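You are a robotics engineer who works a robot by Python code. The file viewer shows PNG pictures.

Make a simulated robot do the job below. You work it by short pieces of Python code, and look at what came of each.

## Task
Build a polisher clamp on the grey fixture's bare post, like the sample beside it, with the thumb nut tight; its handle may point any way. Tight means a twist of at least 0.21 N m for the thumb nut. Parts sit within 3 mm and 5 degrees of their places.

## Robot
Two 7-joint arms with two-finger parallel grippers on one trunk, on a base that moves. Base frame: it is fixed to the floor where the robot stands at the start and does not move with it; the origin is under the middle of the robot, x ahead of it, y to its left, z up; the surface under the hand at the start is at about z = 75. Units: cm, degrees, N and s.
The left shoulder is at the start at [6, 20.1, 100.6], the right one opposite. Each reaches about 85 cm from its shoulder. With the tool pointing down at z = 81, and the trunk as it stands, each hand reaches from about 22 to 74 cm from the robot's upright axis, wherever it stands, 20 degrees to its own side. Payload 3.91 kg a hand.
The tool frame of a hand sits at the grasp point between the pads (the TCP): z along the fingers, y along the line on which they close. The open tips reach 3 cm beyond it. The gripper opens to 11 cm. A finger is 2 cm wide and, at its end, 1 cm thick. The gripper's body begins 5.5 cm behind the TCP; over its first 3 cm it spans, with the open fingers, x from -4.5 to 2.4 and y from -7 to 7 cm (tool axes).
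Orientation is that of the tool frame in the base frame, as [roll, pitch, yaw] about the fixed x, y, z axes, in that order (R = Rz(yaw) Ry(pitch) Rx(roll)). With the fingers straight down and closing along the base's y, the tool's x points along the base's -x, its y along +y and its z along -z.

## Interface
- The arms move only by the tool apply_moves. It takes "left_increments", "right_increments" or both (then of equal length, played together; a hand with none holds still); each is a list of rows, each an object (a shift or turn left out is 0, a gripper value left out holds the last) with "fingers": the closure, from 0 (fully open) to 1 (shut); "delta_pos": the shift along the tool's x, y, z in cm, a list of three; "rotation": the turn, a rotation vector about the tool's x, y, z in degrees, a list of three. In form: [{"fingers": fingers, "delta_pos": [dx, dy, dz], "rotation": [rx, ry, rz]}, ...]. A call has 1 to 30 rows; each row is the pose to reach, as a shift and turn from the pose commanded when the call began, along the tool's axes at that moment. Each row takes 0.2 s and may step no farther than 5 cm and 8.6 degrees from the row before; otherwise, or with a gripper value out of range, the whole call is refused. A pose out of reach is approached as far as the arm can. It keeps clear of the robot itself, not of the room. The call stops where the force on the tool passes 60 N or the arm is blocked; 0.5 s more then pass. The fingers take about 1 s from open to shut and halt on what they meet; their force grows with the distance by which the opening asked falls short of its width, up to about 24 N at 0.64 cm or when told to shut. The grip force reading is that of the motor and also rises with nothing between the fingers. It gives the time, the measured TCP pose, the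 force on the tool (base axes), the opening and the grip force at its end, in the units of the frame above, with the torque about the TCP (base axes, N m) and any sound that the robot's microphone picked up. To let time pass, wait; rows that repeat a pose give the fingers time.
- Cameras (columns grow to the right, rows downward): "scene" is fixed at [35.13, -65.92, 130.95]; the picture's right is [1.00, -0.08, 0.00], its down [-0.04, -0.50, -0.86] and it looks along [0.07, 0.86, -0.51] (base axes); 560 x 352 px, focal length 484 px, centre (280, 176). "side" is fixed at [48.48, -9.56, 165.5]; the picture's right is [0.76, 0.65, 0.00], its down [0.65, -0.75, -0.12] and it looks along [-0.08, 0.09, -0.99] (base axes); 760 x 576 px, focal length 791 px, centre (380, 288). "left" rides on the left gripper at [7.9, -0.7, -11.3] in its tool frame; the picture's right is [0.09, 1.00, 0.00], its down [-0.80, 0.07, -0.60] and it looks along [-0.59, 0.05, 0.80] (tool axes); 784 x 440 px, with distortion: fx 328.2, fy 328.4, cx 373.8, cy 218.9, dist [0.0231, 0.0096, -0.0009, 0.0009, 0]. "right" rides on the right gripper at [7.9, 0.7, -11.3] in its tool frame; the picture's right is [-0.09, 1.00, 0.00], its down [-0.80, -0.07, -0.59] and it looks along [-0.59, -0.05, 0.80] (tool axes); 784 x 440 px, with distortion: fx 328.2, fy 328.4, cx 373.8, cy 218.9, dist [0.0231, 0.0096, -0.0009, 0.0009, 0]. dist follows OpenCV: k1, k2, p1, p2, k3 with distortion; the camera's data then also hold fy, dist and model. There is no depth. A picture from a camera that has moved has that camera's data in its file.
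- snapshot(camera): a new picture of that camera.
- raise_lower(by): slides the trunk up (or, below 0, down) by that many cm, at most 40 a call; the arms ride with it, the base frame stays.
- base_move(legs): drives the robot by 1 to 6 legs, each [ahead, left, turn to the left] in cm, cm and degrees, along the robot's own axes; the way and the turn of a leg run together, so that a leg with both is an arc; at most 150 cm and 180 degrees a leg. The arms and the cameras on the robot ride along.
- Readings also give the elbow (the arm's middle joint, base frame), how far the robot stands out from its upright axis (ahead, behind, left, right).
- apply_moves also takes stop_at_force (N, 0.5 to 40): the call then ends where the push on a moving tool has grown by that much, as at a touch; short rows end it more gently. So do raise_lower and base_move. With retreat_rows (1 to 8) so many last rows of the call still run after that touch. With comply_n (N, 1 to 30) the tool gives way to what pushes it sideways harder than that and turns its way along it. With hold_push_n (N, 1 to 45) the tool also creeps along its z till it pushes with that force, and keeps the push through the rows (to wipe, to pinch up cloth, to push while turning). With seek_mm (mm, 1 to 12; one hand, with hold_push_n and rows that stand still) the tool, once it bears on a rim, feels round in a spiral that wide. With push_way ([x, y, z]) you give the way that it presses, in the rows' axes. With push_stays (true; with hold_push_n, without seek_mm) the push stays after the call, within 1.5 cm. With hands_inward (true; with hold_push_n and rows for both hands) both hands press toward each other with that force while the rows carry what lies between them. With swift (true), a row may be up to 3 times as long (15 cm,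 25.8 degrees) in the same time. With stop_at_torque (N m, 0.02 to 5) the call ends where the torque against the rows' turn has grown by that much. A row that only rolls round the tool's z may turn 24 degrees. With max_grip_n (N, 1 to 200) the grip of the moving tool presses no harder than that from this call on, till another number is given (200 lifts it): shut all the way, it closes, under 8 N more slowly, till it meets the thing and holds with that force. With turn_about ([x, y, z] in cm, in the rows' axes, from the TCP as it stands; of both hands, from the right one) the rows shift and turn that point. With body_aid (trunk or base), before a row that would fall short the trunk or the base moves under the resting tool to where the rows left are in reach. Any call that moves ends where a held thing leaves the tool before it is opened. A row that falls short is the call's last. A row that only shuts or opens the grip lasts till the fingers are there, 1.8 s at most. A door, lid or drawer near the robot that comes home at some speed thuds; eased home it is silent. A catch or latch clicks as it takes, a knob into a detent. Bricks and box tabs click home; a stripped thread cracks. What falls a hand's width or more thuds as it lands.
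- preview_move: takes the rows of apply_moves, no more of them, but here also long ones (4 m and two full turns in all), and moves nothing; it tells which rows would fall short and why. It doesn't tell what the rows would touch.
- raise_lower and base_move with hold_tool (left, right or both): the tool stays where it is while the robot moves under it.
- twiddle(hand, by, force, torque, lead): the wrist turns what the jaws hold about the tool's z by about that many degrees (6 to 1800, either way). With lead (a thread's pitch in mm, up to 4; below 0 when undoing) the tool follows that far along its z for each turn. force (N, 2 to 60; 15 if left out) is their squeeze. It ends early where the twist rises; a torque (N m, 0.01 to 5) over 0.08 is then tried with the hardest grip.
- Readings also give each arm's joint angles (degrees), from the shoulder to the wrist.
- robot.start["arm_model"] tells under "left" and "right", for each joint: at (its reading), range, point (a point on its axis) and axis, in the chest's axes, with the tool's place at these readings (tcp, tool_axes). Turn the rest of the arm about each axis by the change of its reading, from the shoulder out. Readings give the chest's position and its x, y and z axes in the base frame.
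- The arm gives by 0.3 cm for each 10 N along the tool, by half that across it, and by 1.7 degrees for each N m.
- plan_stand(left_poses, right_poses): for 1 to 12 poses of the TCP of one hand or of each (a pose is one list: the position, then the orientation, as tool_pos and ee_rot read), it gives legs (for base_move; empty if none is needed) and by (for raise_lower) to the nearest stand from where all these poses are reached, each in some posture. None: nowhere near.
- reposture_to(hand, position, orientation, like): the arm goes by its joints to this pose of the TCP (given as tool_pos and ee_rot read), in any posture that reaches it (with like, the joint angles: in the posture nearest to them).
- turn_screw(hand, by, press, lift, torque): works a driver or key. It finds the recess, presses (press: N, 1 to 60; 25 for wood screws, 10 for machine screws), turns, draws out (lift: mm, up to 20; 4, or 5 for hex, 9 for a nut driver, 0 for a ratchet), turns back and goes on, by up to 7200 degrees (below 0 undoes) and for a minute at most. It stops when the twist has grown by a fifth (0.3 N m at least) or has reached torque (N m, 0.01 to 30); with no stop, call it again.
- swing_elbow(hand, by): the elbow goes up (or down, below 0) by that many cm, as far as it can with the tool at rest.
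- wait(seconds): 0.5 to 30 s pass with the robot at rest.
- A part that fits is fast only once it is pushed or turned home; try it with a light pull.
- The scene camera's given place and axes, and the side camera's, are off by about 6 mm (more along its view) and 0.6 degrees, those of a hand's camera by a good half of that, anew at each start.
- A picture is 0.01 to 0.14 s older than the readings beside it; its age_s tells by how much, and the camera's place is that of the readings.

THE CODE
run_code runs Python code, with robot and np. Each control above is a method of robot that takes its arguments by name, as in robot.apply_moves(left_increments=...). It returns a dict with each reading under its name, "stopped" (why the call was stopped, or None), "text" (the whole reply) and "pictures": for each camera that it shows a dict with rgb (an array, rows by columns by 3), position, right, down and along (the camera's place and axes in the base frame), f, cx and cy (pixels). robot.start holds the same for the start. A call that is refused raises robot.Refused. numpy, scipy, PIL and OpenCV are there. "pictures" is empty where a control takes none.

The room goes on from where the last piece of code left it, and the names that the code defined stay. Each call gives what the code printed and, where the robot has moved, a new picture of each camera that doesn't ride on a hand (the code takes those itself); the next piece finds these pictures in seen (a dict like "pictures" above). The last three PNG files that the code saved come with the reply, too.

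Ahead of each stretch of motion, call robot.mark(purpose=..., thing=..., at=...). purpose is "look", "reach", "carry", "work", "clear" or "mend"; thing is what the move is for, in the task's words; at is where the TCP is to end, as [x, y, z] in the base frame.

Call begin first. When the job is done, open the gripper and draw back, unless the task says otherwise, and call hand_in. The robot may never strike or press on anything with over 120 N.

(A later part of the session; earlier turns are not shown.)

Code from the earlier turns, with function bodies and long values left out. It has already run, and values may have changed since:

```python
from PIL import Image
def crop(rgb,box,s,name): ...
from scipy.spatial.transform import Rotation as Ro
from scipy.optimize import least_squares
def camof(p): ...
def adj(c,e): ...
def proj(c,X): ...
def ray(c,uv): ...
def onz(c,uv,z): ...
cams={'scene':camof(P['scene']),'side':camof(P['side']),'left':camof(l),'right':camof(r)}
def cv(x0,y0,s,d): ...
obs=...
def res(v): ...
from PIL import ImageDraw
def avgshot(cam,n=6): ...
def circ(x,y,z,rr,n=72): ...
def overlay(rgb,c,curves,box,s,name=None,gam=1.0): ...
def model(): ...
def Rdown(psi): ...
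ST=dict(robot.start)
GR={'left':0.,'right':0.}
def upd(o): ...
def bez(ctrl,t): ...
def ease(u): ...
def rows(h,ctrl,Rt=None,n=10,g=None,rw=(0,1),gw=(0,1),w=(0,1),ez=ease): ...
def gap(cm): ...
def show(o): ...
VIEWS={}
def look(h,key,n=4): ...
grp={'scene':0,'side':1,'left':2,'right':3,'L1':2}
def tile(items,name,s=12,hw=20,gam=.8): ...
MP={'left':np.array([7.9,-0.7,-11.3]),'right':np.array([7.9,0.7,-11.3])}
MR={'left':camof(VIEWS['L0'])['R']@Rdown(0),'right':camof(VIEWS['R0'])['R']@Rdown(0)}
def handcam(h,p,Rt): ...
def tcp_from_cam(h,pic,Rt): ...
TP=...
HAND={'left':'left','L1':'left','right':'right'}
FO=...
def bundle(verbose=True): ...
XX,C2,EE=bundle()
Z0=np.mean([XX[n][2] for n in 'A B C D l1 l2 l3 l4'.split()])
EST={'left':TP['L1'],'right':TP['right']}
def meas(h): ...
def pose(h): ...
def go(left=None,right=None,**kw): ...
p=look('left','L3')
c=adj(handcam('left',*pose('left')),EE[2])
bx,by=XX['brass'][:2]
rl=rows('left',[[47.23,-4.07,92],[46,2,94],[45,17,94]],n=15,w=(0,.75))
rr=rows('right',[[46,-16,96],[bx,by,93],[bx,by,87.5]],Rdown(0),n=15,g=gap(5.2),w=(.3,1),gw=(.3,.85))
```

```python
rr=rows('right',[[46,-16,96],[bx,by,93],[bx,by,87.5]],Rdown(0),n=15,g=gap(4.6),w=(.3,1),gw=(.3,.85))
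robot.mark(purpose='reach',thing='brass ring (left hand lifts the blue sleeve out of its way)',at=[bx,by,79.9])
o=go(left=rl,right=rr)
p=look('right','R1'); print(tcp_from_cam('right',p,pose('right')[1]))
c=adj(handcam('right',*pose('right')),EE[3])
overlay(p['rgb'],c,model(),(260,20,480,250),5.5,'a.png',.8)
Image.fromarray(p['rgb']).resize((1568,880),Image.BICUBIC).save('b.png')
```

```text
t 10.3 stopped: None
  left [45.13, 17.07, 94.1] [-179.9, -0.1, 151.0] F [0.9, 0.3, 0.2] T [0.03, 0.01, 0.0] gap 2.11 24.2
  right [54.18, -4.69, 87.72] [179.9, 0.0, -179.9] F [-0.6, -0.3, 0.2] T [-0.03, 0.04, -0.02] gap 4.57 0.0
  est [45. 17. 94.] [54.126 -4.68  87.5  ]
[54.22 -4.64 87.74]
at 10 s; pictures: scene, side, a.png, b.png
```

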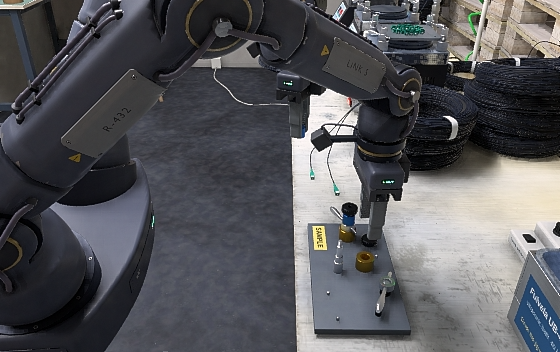

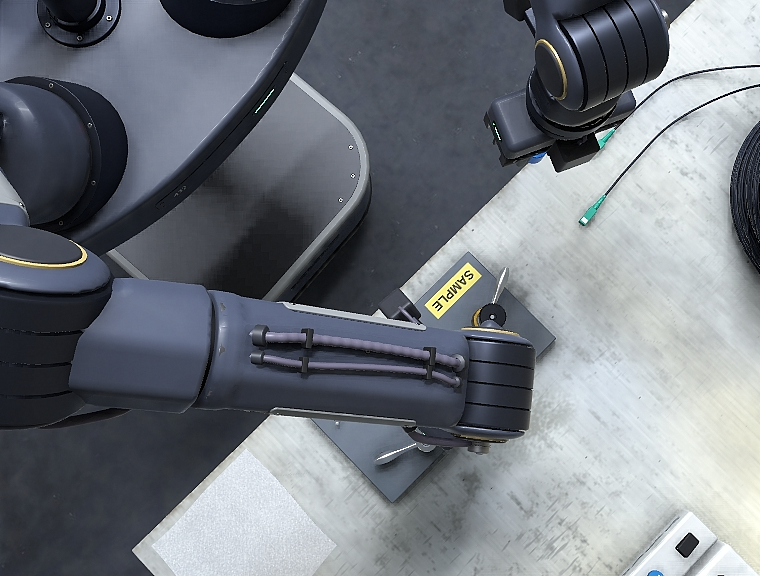

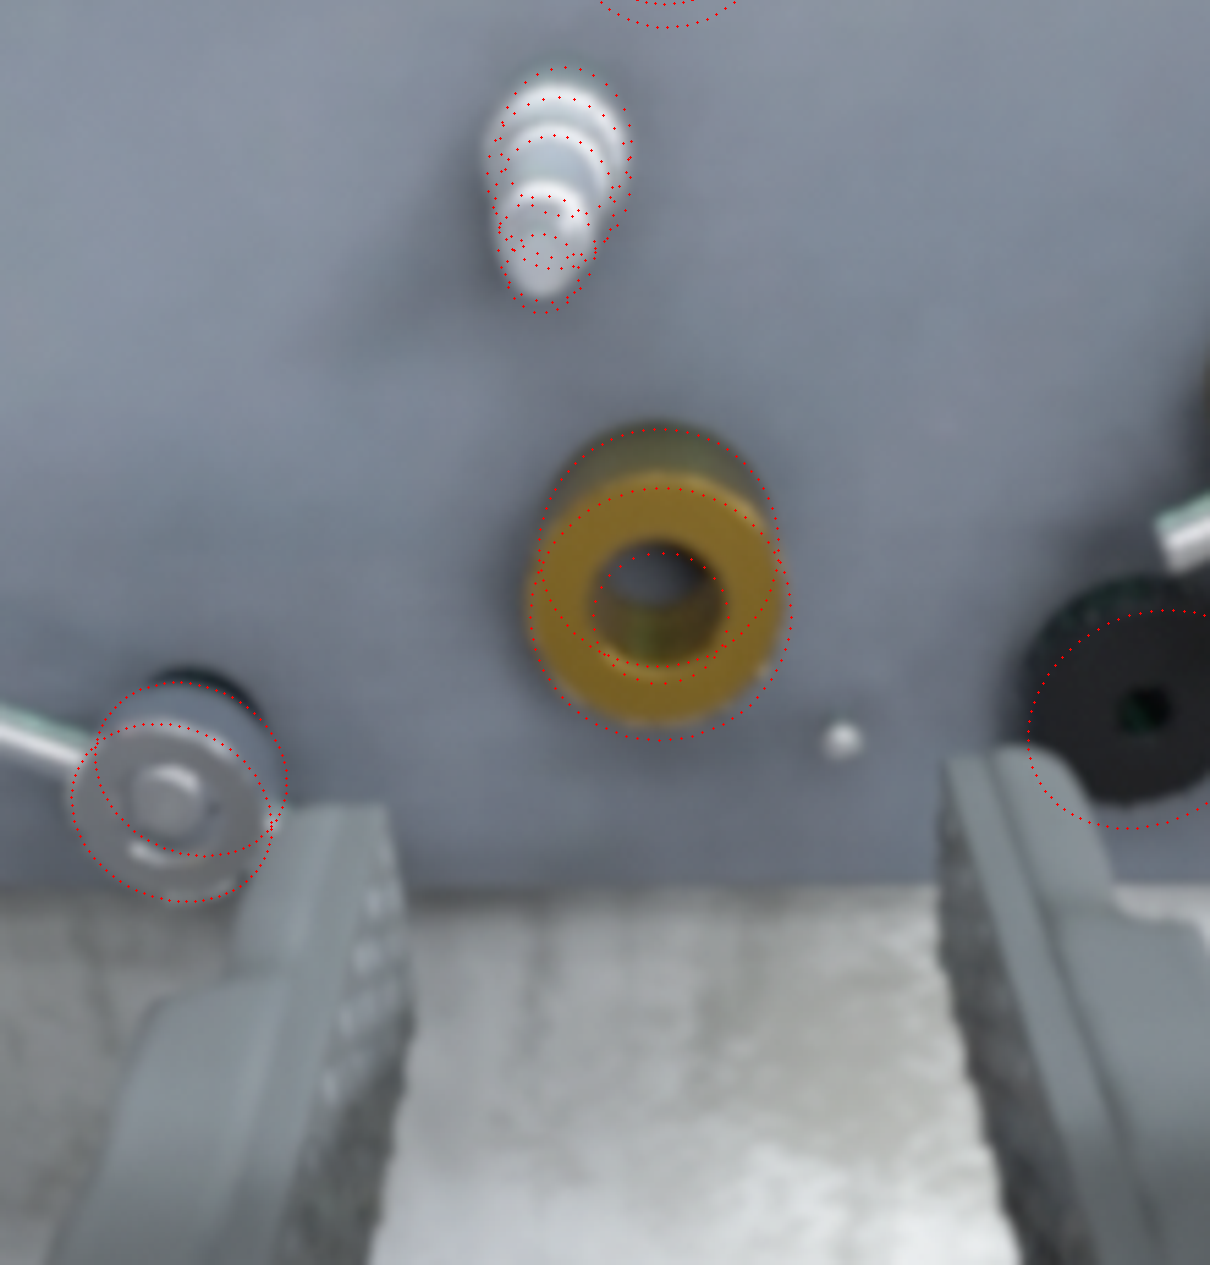

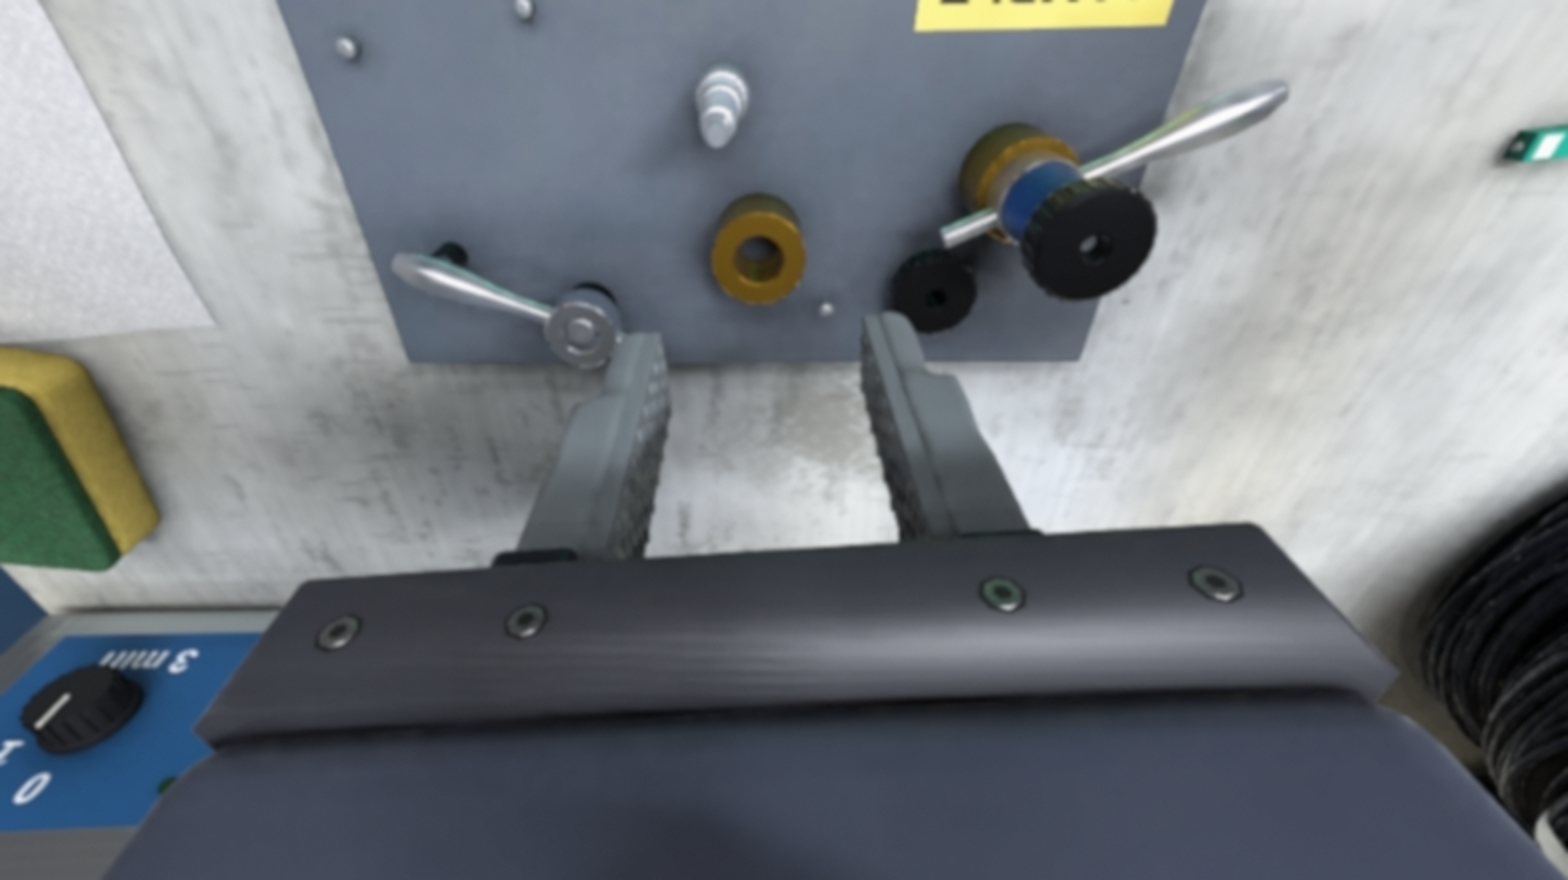

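```python
def tiles(key,c,names,name,s=10,hw=16,ncol=4,gam=.75):
    rgb=VIEWS[key]['rgb']; ims=[]; org={}
    for n in names:
        u,v=np.round(proj(c,XX[n])[0]).astype(int); org[n]=(u-hw,v-hw)
        im=Image.fromarray((255*(rgb/255.)**gam).astype(np.uint8)).crop((u-hw,v-hw,u+hw,v+hw)).resize((2*hw*s,2*hw*s),Image.BICUBIC)
        ImageDraw.Draw(im).text((4,4),n,fill=(255,0,0)); ims.append(np.array(im))
    while len(ims)%ncol: ims.append(np.zeros_like(ims[0]))
    Image.fromarray(np.vstack([np.hstack(ims[i:i+ncol]) for i in range(0,len(ims),ncol)])).save(name)
    return lambda d:{n:(org[n][0]+(d[n][0]%(2*hw*s))/s,org[n][1]+(d[n][1]%(2*hw*s))/s) for n in d}
tR1=tiles('R1',c,['p1','p2','p3','l3','l2','B','C','brass','post','hub','nut','snut'],'a.png')
cL2=adj(handcam('left',np.array([47.23,-4.07,79.85]),Rdown(-29)),EE[2])
tL2=tiles('L2',cL2,['A','D','l1','l2','l3','l4','p2','blue'],'b.png')
tile([(VIEWS['R1']['rgb'],(325,172)),(VIEWS['R1']['rgb'],(438,165))],'c.png')
```

```text
at 10 s; pictures: a.png, b.png, c.png
```

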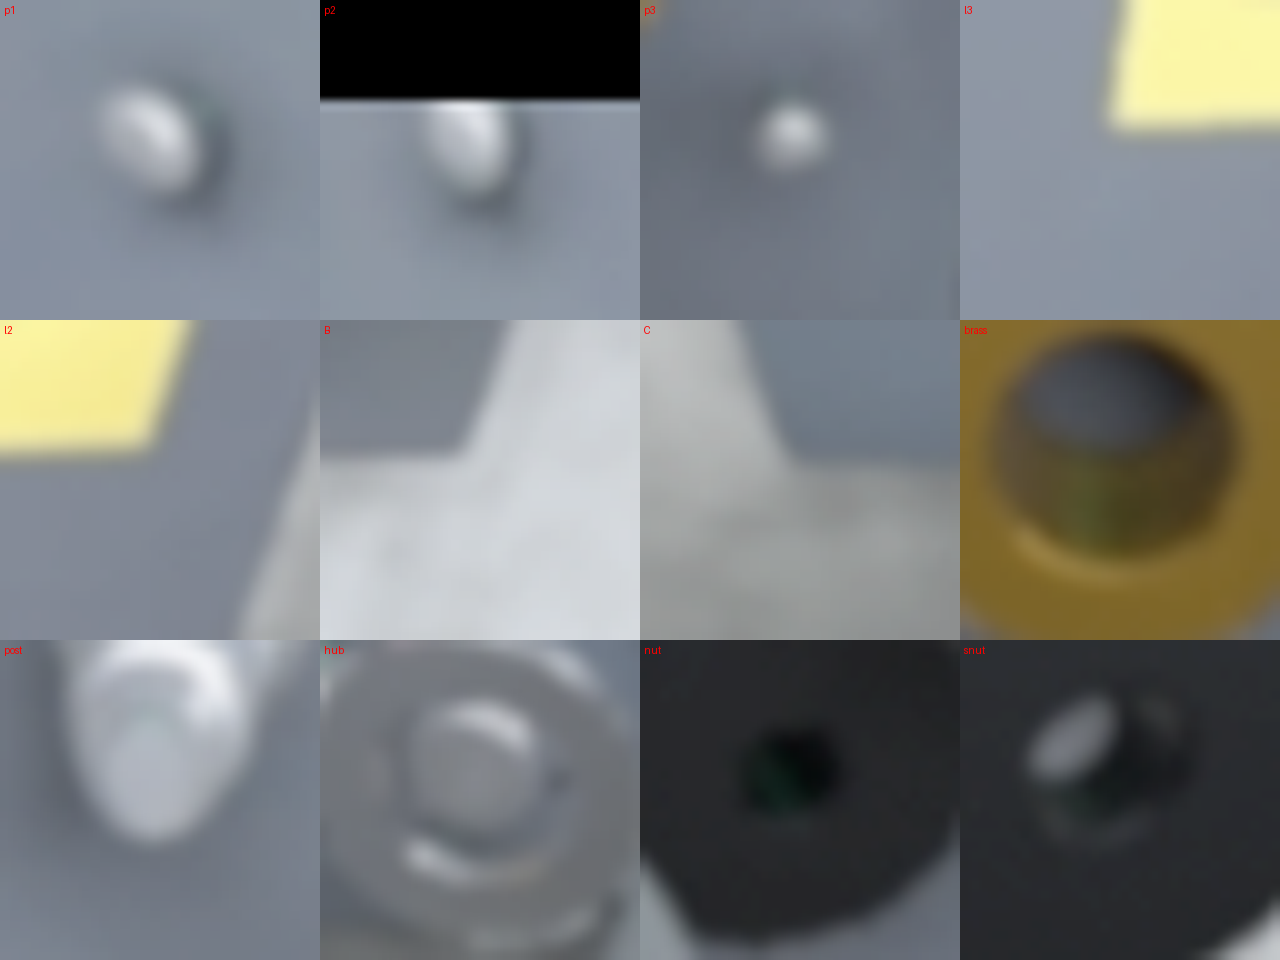

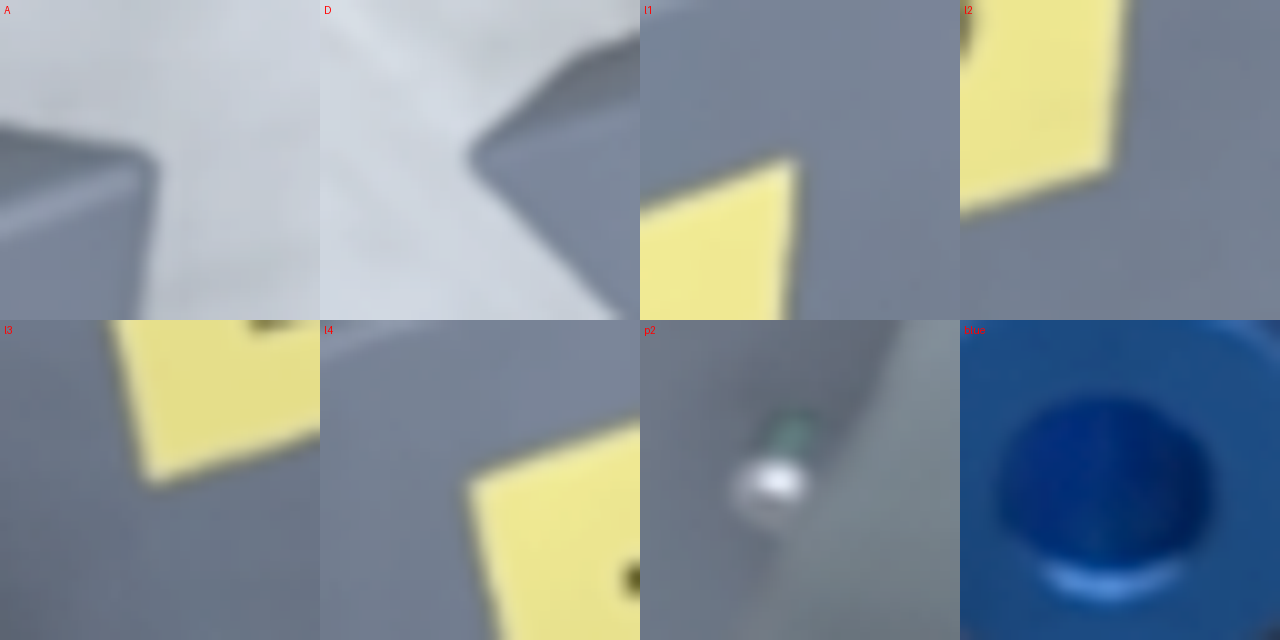

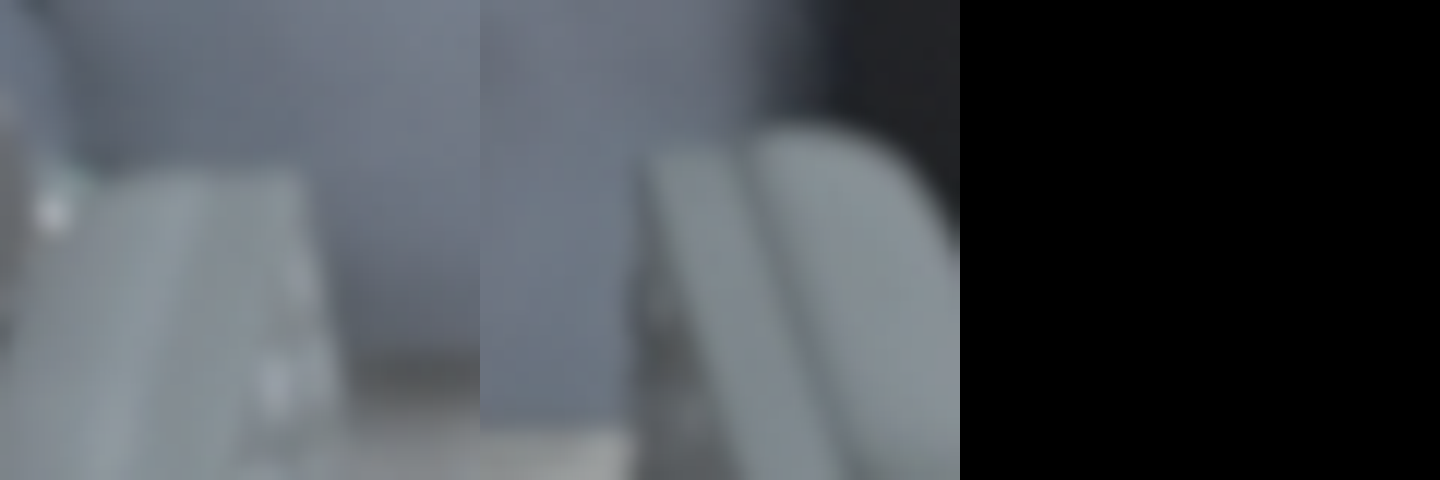

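```python
obs['R1']=tR1(dict(p1=(148,141),p2=(466,142),p3=(792,140),l3=(1109,131),l2=(149,449),B=(464,457),C=(792,462),brass=(1113,455),post=(154,783),hub=(478,785),nut=(789,776),snut=(1113,765)))
obs['L2']=tL2(dict(A=(162,162),D=(463,156),l1=(798,156),l2=(1110,171),l3=(146,489),l4=(467,483),p2=(770,495),blue=(1106,495)))
TP['R1']=(np.array([54.17,-4.67,87.65]),Rdown(0)); TP['L2']=(np.array([47.18,-4.03,79.82]),Rdown(-29))
TP['right']=(np.array([40.2,-19.34,105.18]),Rdown(0))
HAND.update(R1='right',L2='left'); grp.update(R1=3,L2=2)
for k in TP: cams[k]=handcam(HAND[k],*TP[k])
FO+=[('right',4.57,-1,(305+303/12,152+173/12)),('right',4.57,1,(418+160/12,145+152/12))]
XX,C2,EE=bundle()
Z0=np.mean([XX[n][2] for n in 'A B C D l1 l2 l3 l4'.split()]); print(Z0)
def tcp_of(h,cam):
    m=adj(handcam(h,np.zeros(3),np.eye(3)),EE[2 if h=='left' else 3])
    Rt=cam['R'].T@m['R']; return cam['t']-Rt@m['t'],Rt
for k in TP: print(k,tcp_of(HAND[k],C2[k])[0])
```

```text
cost 45.040030292682 finger [-0.006  0.086 -0.018]
[[-0.047  0.365  0.027 -0.051 -0.014  0.264]
 [ 0.15  -0.123 -0.106  0.2    0.174  0.02 ]
 [ 0.543  0.294 -0.12  -0.001 -0.059  0.067]
 [-0.331 -0.199  0.238 -0.215  0.165 -0.021]]
side [ 0.002 -0.002 -0.002  0.012  0.011  0.001]
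scene [-0.001  0.005  0.    -0.003 -0.001  0.016]
left [ 0.007 -0.008  0.003 -0.03  -0.02  -0.015]
right [-0.001 -0.021  0.005 -0.068  0.035  0.042]
L1 [-0.014  0.017 -0.035  0.015  0.014  0.032]
R1 [ 0.004 -0.003 -0.001  0.012 -0.011 -0.078]
L2 [ 0.013  0.019  0.027  0.033 -0.01   0.03 ]
A [46.195  8.442 76.258] [0.1   0.056 0.126]
B [60.07   7.264 76.249] [0.112 0.062 0.127]
C [ 57.8   -18.543  76.268] [0.109 0.065 0.126]
D [ 43.974 -17.361  76.252] [0.101 0.059 0.124]
blue [47.181 -4.073 78.278] [0.099 0.044 0.129]
brass [54.044 -4.694 78.532] [0.104 0.047 0.139]
hub [ 56.04  -10.894  78.578] [0.105 0.053 0.134]
l1 [46.956  7.486 76.263] [0.101 0.054 0.126]
l2 [49.174  7.297 76.283] [0.101 0.054 0.126]
l3 [48.58   0.25  76.288] [0.099 0.045 0.126]
l4 [46.355  0.446 76.261] [0.099 0.045 0.126]
nut [56.21   1.171 77.807] [0.109 0.053 0.144]
p1 [ 47.524 -15.948  76.761] [0.1   0.056 0.129]
p2 [ 46.973 -10.649  76.784] [0.098 0.049 0.127]
p3 [56.71  -2.44  76.825] [0.108 0.052 0.147]
post [49.487 -5.344 82.5  ] [0.098 0.042 0.129]
snut [52.708  3.451 83.18 ] [0.101 0.048 0.125]
76.26543094304172
left [ 43.483   9.531 104.039]
L1 [46.964 -4.315 88.04 ]
right [ 40.172 -19.347 105.154]
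R1 [54.17  -4.664 87.651]
L2 [47.221 -4.032 79.814]
at 10 s; pictures: none, as the robot has not moved
```

```python
EST['right']=(np.array([54.17,-4.664,87.65]),Rdown(0))
bx,by=XX['brass'][:2]
def model(held=None):
    cs=[]
    x,y,_=XX['brass']; cs+=[circ(x,y,Z0+.1,1.5),circ(x,y,Z0+2.15,1.5),circ(x,y,Z0+2.25,.84,30)]
    x,y,_=XX['post']; cs+=[circ(x,y,Z0,.75,30),circ(x,y,Z0+2.1,.75,30),circ(x,y,Z0+3.3,.59,30),circ(x,y,Z0+5.3,.45,20),circ(x,y,Z0+6.2,.3,20)]
    x,y,_=XX['nut']; cs+=[circ(x,y,Z0+1.5,1.45)]
    x,y,_=XX['hub']; cs+=[circ(x,y,Z0+2.3,1.22),circ(x,y,Z0+1.05,1.22)]
    cs+=[np.array([XX[n] for n in 'A B C D l1 l2 l3 l4 p1 p2 p3'.split()])]
    return cs
robot.mark(purpose='reach',thing='brass ring',at=[bx,by,79.9])
o=go(right=rows('right',[[bx,by,85],[bx,by,79.9]],n=7))
p=look('right','R2')
o=go(right=[{'fingers':1.0}])
p3_=look('right','R3')
c=adj(handcam('right',*pose('right')),EE[3])
overlay(p['rgb'],c,model(),(300,60,470,250),6.5,'a.png',.8)
overlay(p3_['rgb'],c,model(),(300,60,470,250),6.5,'b.png',.8)
```

```text
t 12.1 stopped: None
  left [45.04, 17.02, 93.92] [-179.9, -0.1, 151.0] F [0.0, -0.5, 0.6] T [-0.01, 0.01, -0.02] gap 2.11 24.5
  right [53.9, -4.52, 79.8] [179.9, -0.1, -179.9] F [0.4, 0.1, 0.2] T [0.01, 0.03, 0.04] gap 4.57 0.0
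  est [45. 17. 94.] [54.044 -4.694 79.9  ]
t 13.3 stopped: None
  left [45.04, 17.02, 93.92] [-179.9, -0.1, 151.0] F [0.1, 1.1, -0.1] T [0.01, 0.02, 0.0] gap 2.11 23.8
  right [53.87, -4.53, 79.84] [179.9, -0.2, -180.0] F [0.0, -0.2, -0.1] T [-0.01, 0.02, 0.01] gap 2.88 24.4
  est [45. 17. 94.] [54.044 -4.694 79.9  ]
at 13 s; pictures: scene, side, a.png, b.png
```

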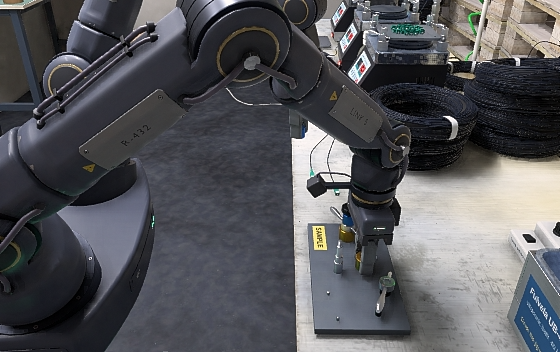

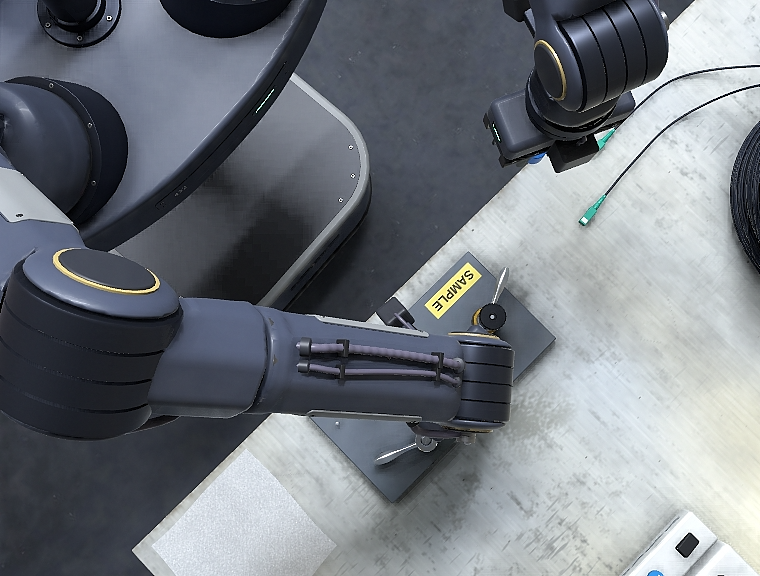

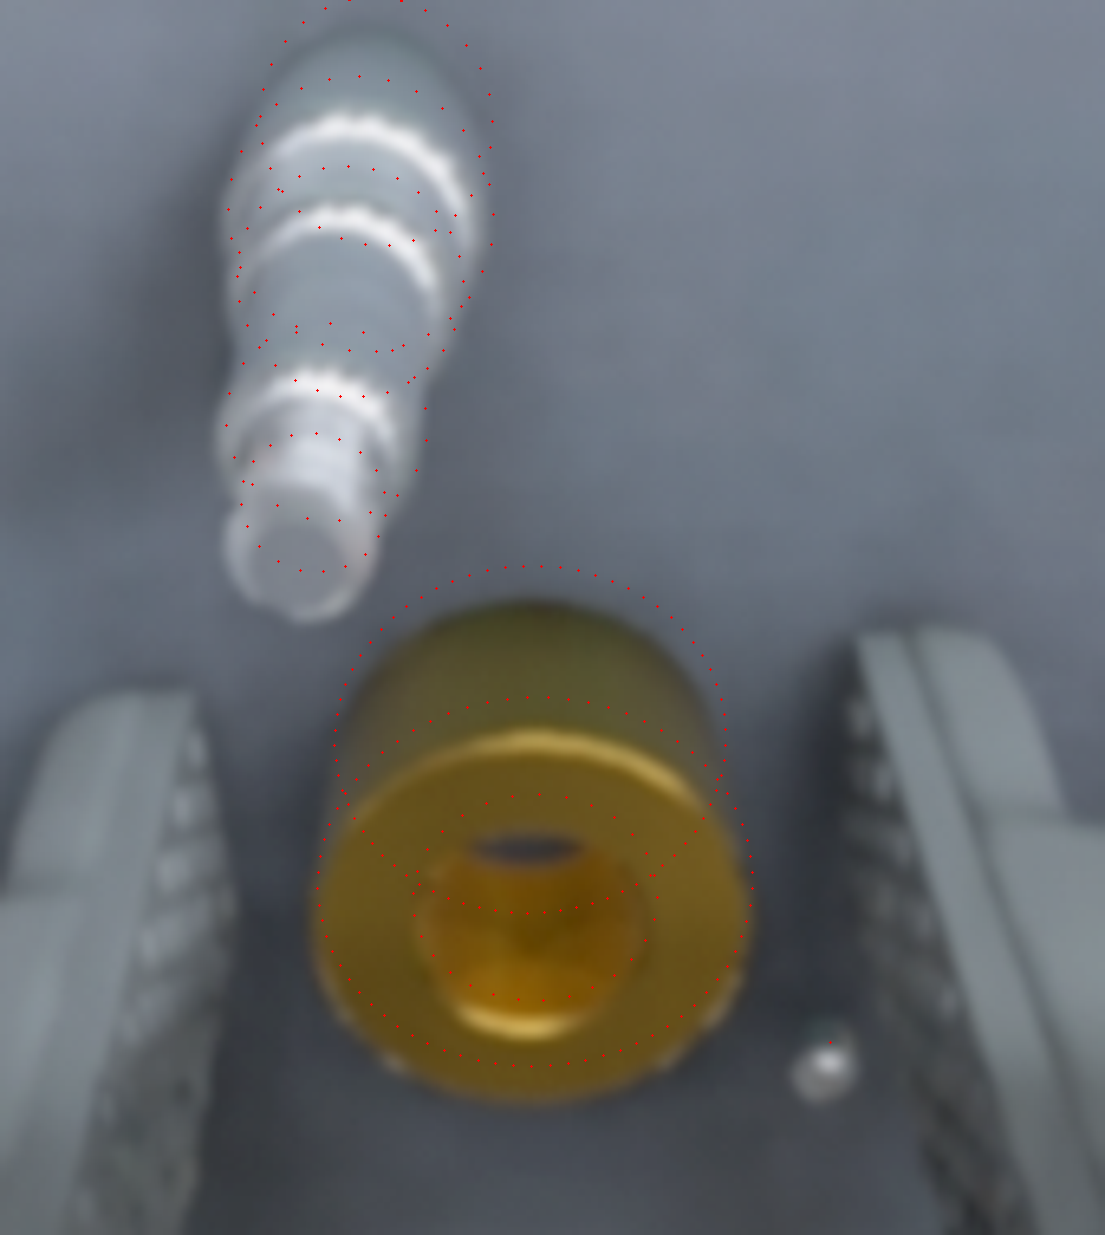

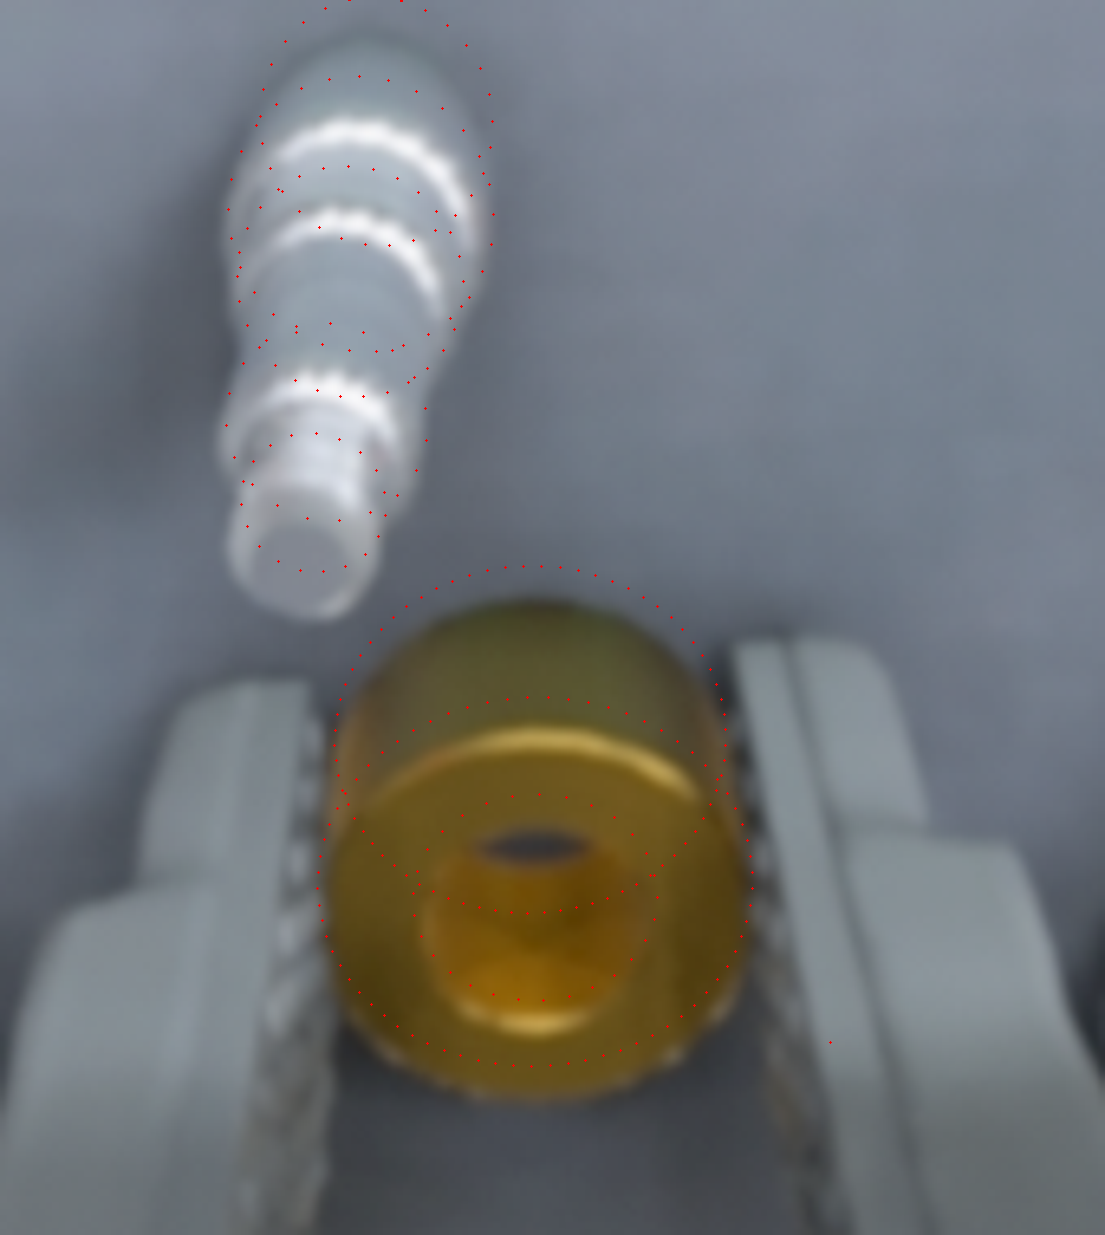

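```python
from scipy.ndimage import map_coordinates, gaussian_filter
def seg(a,b,n,lo=.08,hi=.92):
    t=np.linspace(lo,hi,n)[:,None]; return a+(b-a)*t, np.tile((b-a)/np.linalg.norm(b-a),(n,1))
def edgepts():
    Pp,T,K=[],[],[]
    for a,b,n,k in (('l1','l2',8,0),('l2','l3',20,0),('l3','l4',8,0),('l4','l1',20,0),('A','B',30,1),('B','C',40,1),('C','D',30,1)):
        p,t=seg(XX[a],XX[b],n); Pp.append(p); T.append(t); K+=[k]*n
    return np.vstack(Pp),np.vstack(T),np.array(K)
def find_edges(rgb,c,Pp,T,K,W):
    f=rgb.astype(float); ch=[gaussian_filter((f[...,0]+f[...,1])/2-f[...,2],.6),gaussian_filter(f.mean(2),.6)]
    uv=proj(c,Pp); d=proj(c,Pp+.05*T)-uv; d/=np.linalg.norm(d,axis=1)[:,None]; nn=np.c_[-d[:,1],d[:,0]]
    ss=np.arange(-W,W+.01,.25); out=[]
    for i in range(len(Pp)):
        u,v=uv[i]
        if not(W+2<u<782-W and W+2<v<235): continue
        pr=0
        for o_ in(-1,0,1):
            q=uv[i]+o_*d[i]+ss[:,None]*nn[i]-.5
            pr=pr+map_coordinates(ch[K[i]],[q[:,1],q[:,0]],order=3,prefilter=False)/3
        g=np.gradient(pr,.25)
        g=np.abs(g); j=g.argmax()
        if j<3 or j>len(ss)-4 or g[j]<(12 if K[i]==0 else 7): continue
        if K[i]==1 and max(pr[0],pr[-1])<135: continue
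        w=np.clip(g-.6*g[j],0,None)*(np.abs(ss-ss[j])<2); s0=(w*ss).sum()/w.sum()
        out.append((i,uv[i]+s0*nn[i],nn[i]))
    return out
def locate(h,key,p0=None,R0_=None,name=None):
    pic=VIEWS[key]; pe,Re=pic['pose']
    if p0 is not None: pe=p0
    E=EE[2 if h=='left' else 3]
    mk=lambda v: adj(handcam(h,pe+v[:3],Ro.from_rotvec(v[3:],degrees=True).as_matrix()@Re),E)
    v=np.zeros(6); Pp,T,K=edgepts()
    for W in(9,4,3):
        ed=find_edges(pic['rgb'],mk(v),Pp,T,K,W); I=[e[0] for e in ed]; Q=np.array([e[1] for e in ed]); N=np.array([e[2] for e in ed])
        f=lambda v: np.r_[((proj(mk(v),Pp[I])-Q)*N).sum(1)/0.6,v[:3]/.2,v[3:]/.12]
        s=least_squares(f,v,loss='cauchy',f_scale=1.5); v=s.x
    rr=f(v)[:-6]*.6
    print(key,'tcp',pe+v[:3],'rot',v[3:],'n',np.bincount(K[I],minlength=2),'med',np.median(np.abs(rr)).round(2),'sd',np.sqrt(np.diag(np.linalg.inv(s.jac.T@s.jac)))[:3])
    pic['cam']=mk(v); pic['tcp']=(pe+v[:3],Ro.from_rotvec(v[3:],degrees=True).as_matrix()@Re)
    if name:
        im=Image.fromarray(pic['rgb'][:260]).resize((1568,520),Image.BICUBIC); d=ImageDraw.Draw(im)
        for q,r_ in zip(Q*2,rr): d.ellipse([q[0]-2,q[1]-2,q[0]+2,q[1]+2],fill=(0,255,0) if abs(r_)<1 else (255,0,0))
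        im.save(name)
    return pic['cam']
for h,k in(('left','L1'),('left','L2'),('left','L3'),('right','R1'),('right','R2')): locate(h,k)
c=locate('right','R3',name='a.png')
overlay(VIEWS['R3']['rgb'],c,model(),(300,55,470,250),6.5,'b.png',.8)
```

```text
L1 tcp [46.967 -4.308 87.98 ] rot [ 0.121 -0.054 -0.012] n [56 57] med 0.09 sd [0.025 0.034 0.017]
L2 tcp [47.217 -4.051 79.82 ] rot [ 0.069  0.004 -0.008] n [56 26] med 0.11 sd [0.017 0.013 0.014]
L3 tcp [47.242 -4.061 79.814] rot [ 0.12   0.027 -0.035] n [56 27] med 0.11 sd [0.017 0.014 0.014]
R1 tcp [54.235 -4.626 87.593] rot [-0.015  0.055  0.033] n [23 46] med 0.1 sd [0.024 0.033 0.013]
R2 tcp [53.956 -4.644 79.68 ] rot [0.108 0.069 0.09 ] n [28 38] med 0.11 sd [0.013 0.019 0.009]
R3 tcp [53.918 -4.656 79.719] rot [0.055 0.179 0.055] n [29 40] med 0.09 sd [0.012 0.017 0.01 ]
at 13 s; pictures: a.png, b.png
```

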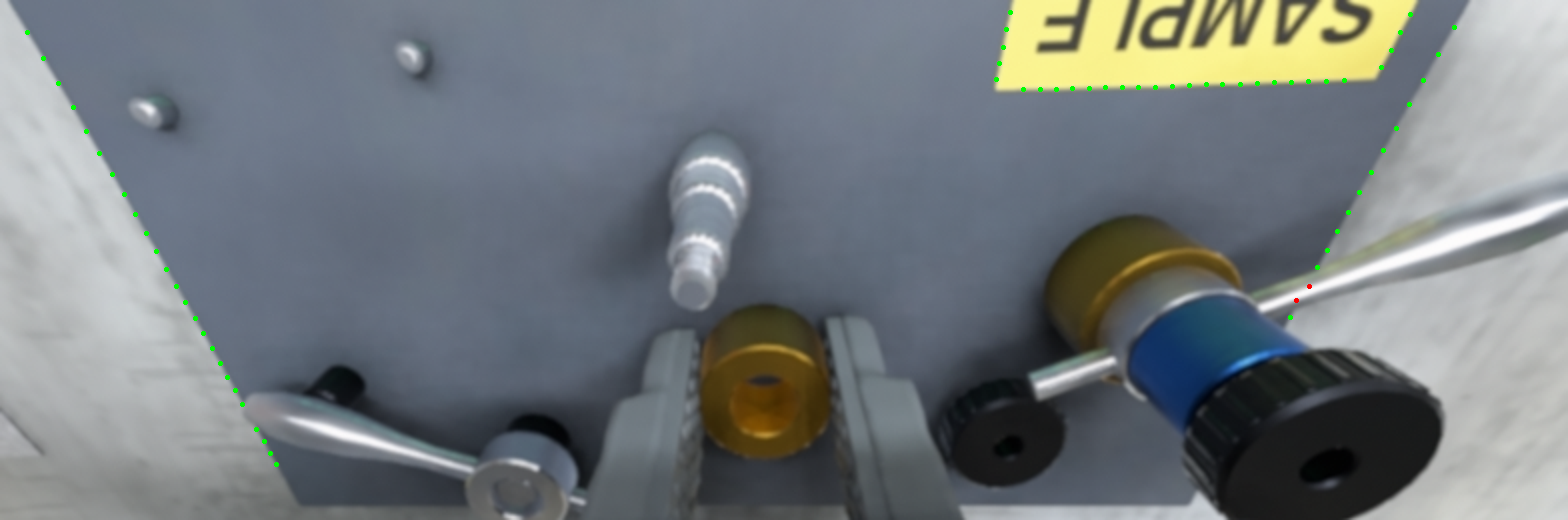

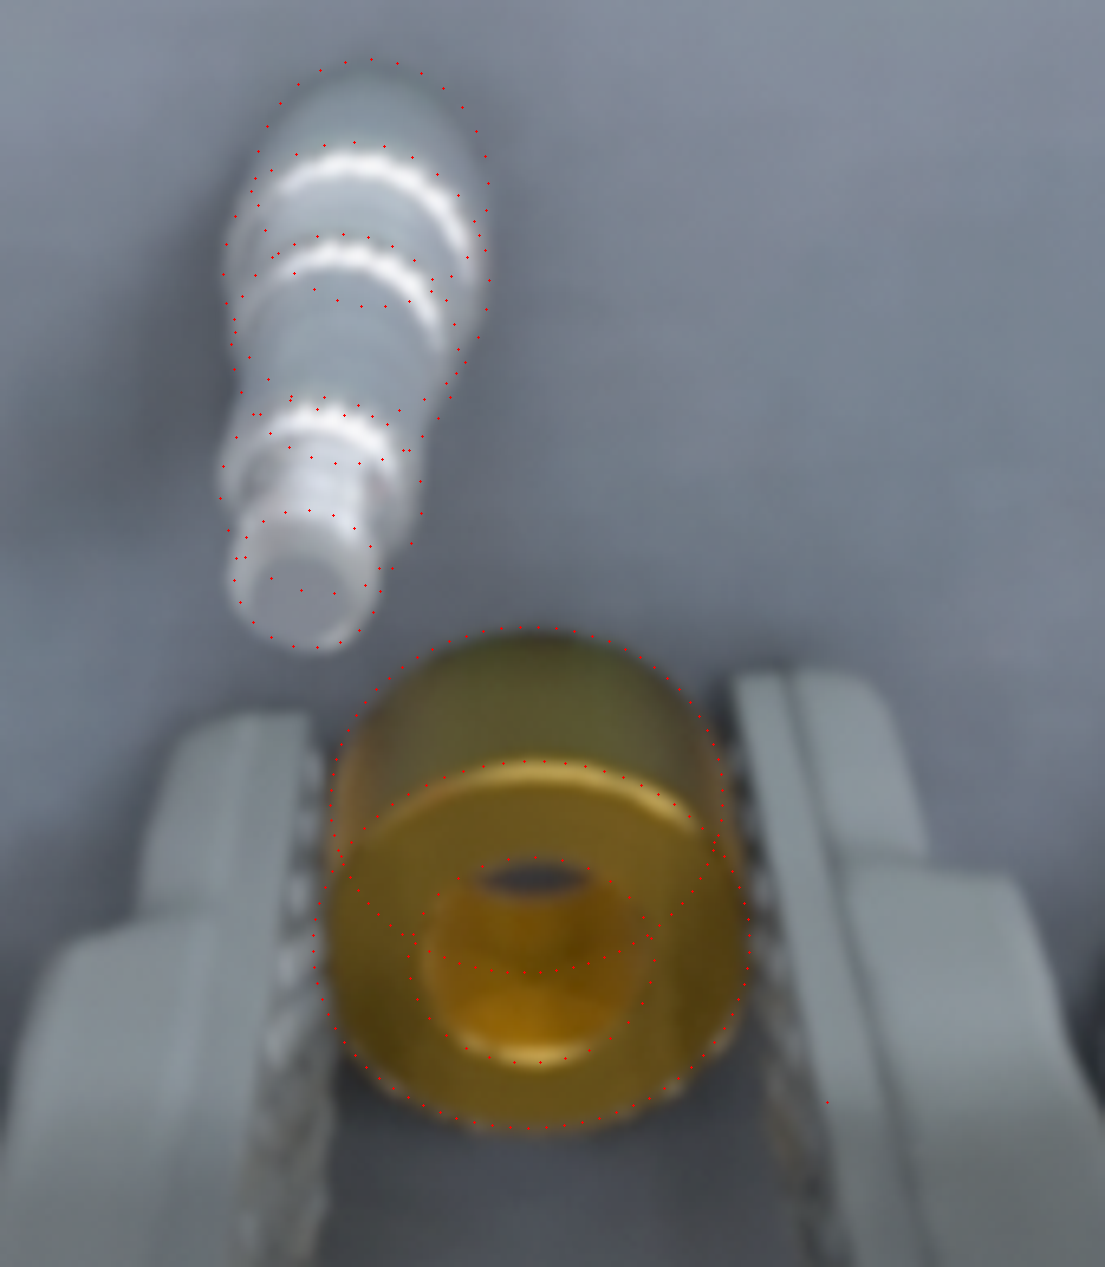

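```python
PX,PY=XX['post'][:2]
EST['right']=(VIEWS['R3']['tcp'][0].copy(),Rdown(0))
off=np.array([0.126,-0.005]); tx,ty=PX-off[0],PY-off[1]
robot.mark(purpose='carry',thing='brass ring',at=[tx,ty,79.72])
p0=pose('right')[0]
o=go(right=rows('right',[[p0[0],p0[1],88],[tx+.8,ty+.1,89.2],[tx,ty,86.6]],n=10))
look('right','R4'); c=locate('right','R4',name='a.png')
def ring_at(t,off,dz,r,h,ri): 
    x,y=t[0]+off[0],t[1]+off[1]; z=t[2]+dz
    return [circ(x,y,z+.1,r),circ(x,y,z+h-.1,r),circ(x,y,z+h,ri,30)]
def postm():
    x,y=PX,PY; return [circ(x,y,Z0,.75,30),circ(x,y,Z0+2.1,.75,30),circ(x,y,Z0+3.3,.59,30),circ(x,y,Z0+5.3,.45,20),circ(x,y,Z0+6.2,.3,20)]
overlay(VIEWS['R4']['rgb'],c,postm()+ring_at(VIEWS['R4']['tcp'][0],off,-3.45,1.5,2.25,.84),(310,90,450,250),7,'b.png',.8)
print('target',tx,ty)
```

```text
t 15.8 stopped: None
  left [45.05, 17.02, 93.91] [-179.9, -0.1, 151.0] F [-0.1, 0.6, -0.2] T [-0.01, 0.0, -0.01] gap 2.11 23.8
  right [49.29, -5.24, 86.5] [180.0, -0.2, -180.0] F [0.3, -0.3, -1.3] T [0.01, 0.01, 0.04] gap 2.88 24.1
  est [45. 17. 94.] [49.361 -5.339 86.6  ]
R4 tcp [49.302 -5.304 86.416] rot [ 0.001  0.061 -0.016] n [56 35] med 0.12 sd [0.027 0.026 0.011]
target 49.36089940711305 -5.338662660517794
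at 16 s; pictures: scene, side, a.png, b.png
```

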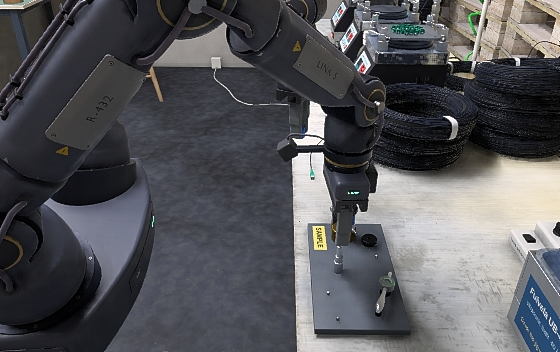

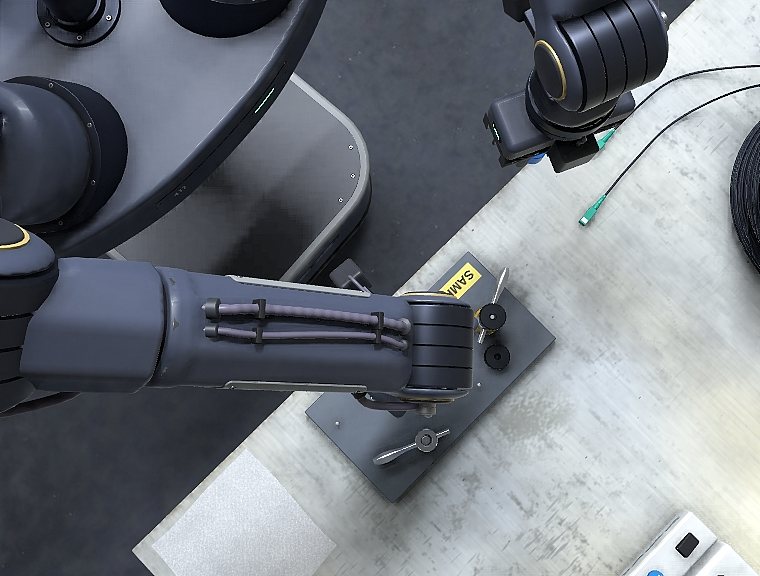

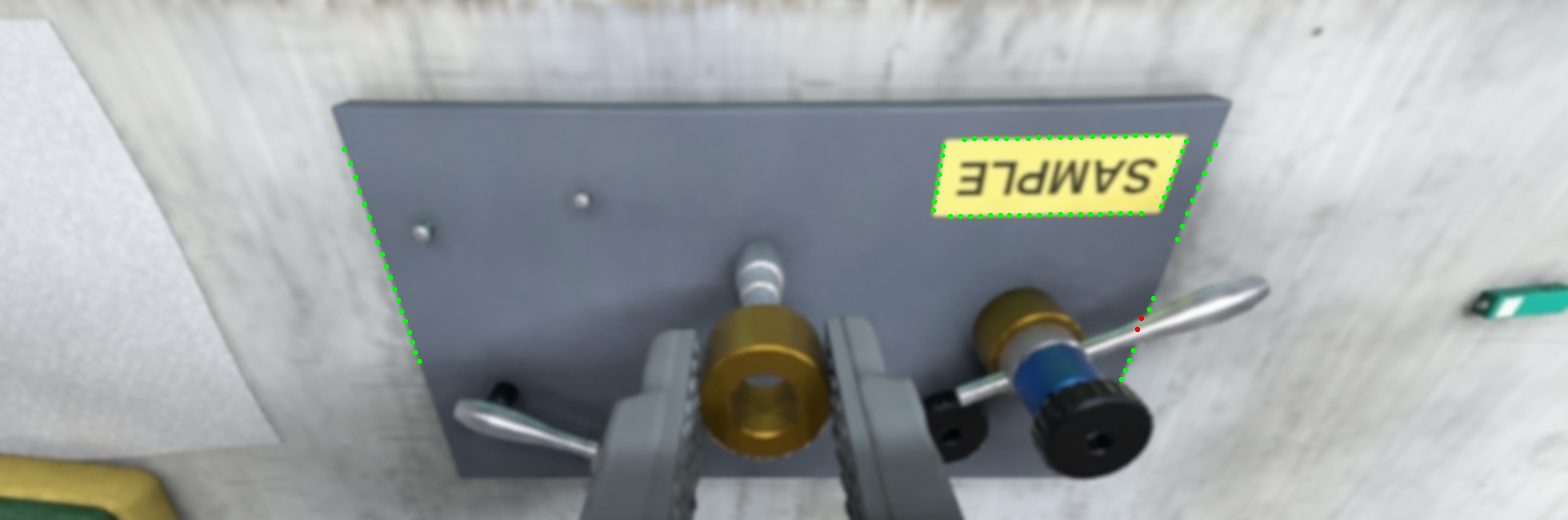

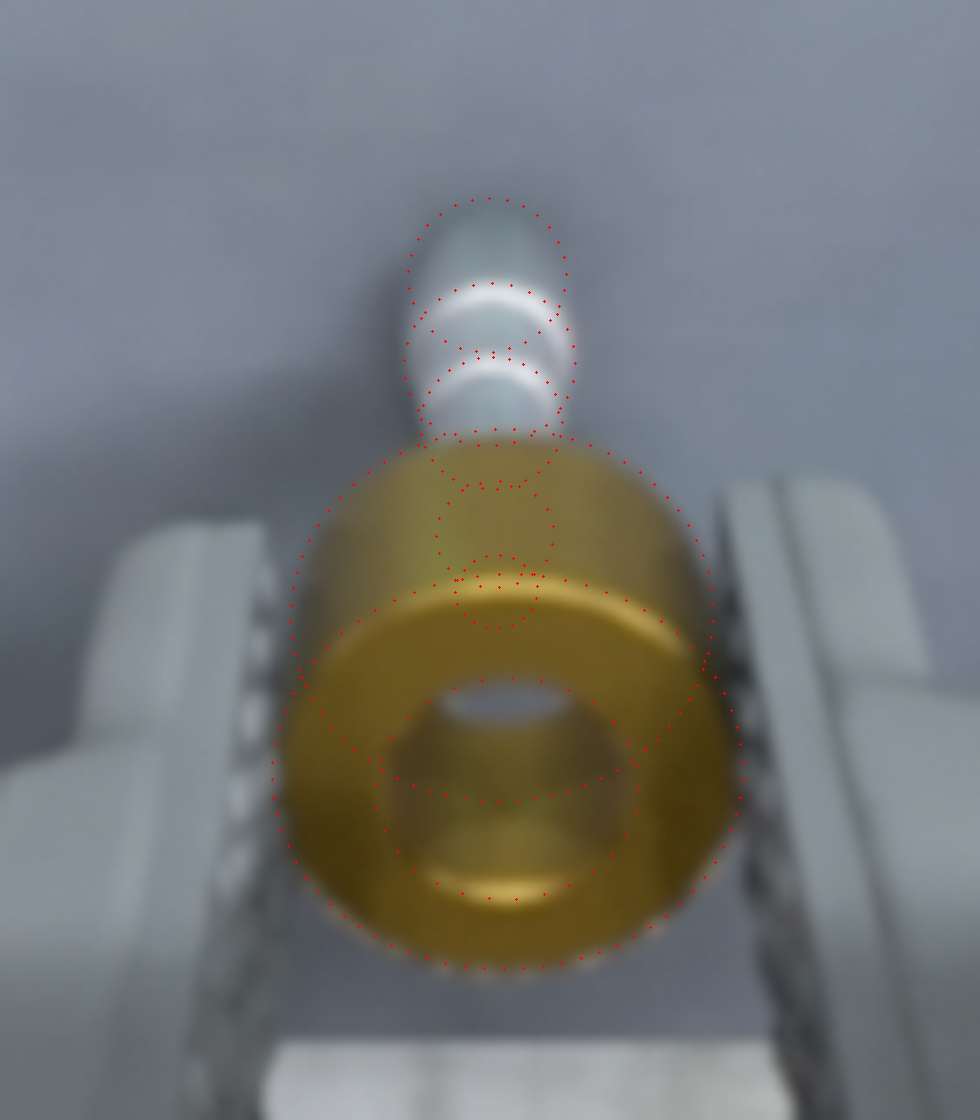

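```python
EST['right']=(VIEWS['R4']['tcp'][0].copy(),Rdown(0))
def line(h,pts,Rt=None):
    p0,Ra=pose(h); rv=[0,0,0] if Rt is None else [float(x) for x in Ro.from_matrix(Ra.T@Rt).as_rotvec(degrees=True)]
    return [{'delta_pos':[float(x) for x in Ra.T@(np.array(p)-p0)],'rotation':rv} for p in pts]
zs=list(np.arange(86.0,80.1,-.5))+[80.15,79.95,79.8,79.68,79.6]
o=go(right=line('right',[[tx,ty,z] for z in zs]),stop_at_force=6)
look('right','R5'); c=locate('right','R5')
overlay(VIEWS['R5']['rgb'],c,postm()+ring_at(VIEWS['R5']['tcp'][0],off,-3.45,1.5,2.25,.84),(310,110,450,270),7,'b.png',.8)
```

```text
t 19.5 stopped: None
  left [45.05, 17.03, 93.91] [-179.9, -0.1, 151.0] F [0.2, 0.1, -0.6] T [-0.01, 0.02, -0.01] gap 2.11 23.9
  right [49.39, -5.36, 79.74] [179.9, -0.2, -179.9] F [0.4, 0.8, -0.8] T [-0.02, -0.02, 0.01] gap 2.88 24.6
  est [45. 17. 94.] [49.361 -5.339 79.6  ]
R5 tcp [49.345 -5.366 79.704] rot [0.047 0.085 0.077] n [56 34] med 0.11 sd [0.016 0.014 0.006]
at 20 s; pictures: scene, side, b.png
```

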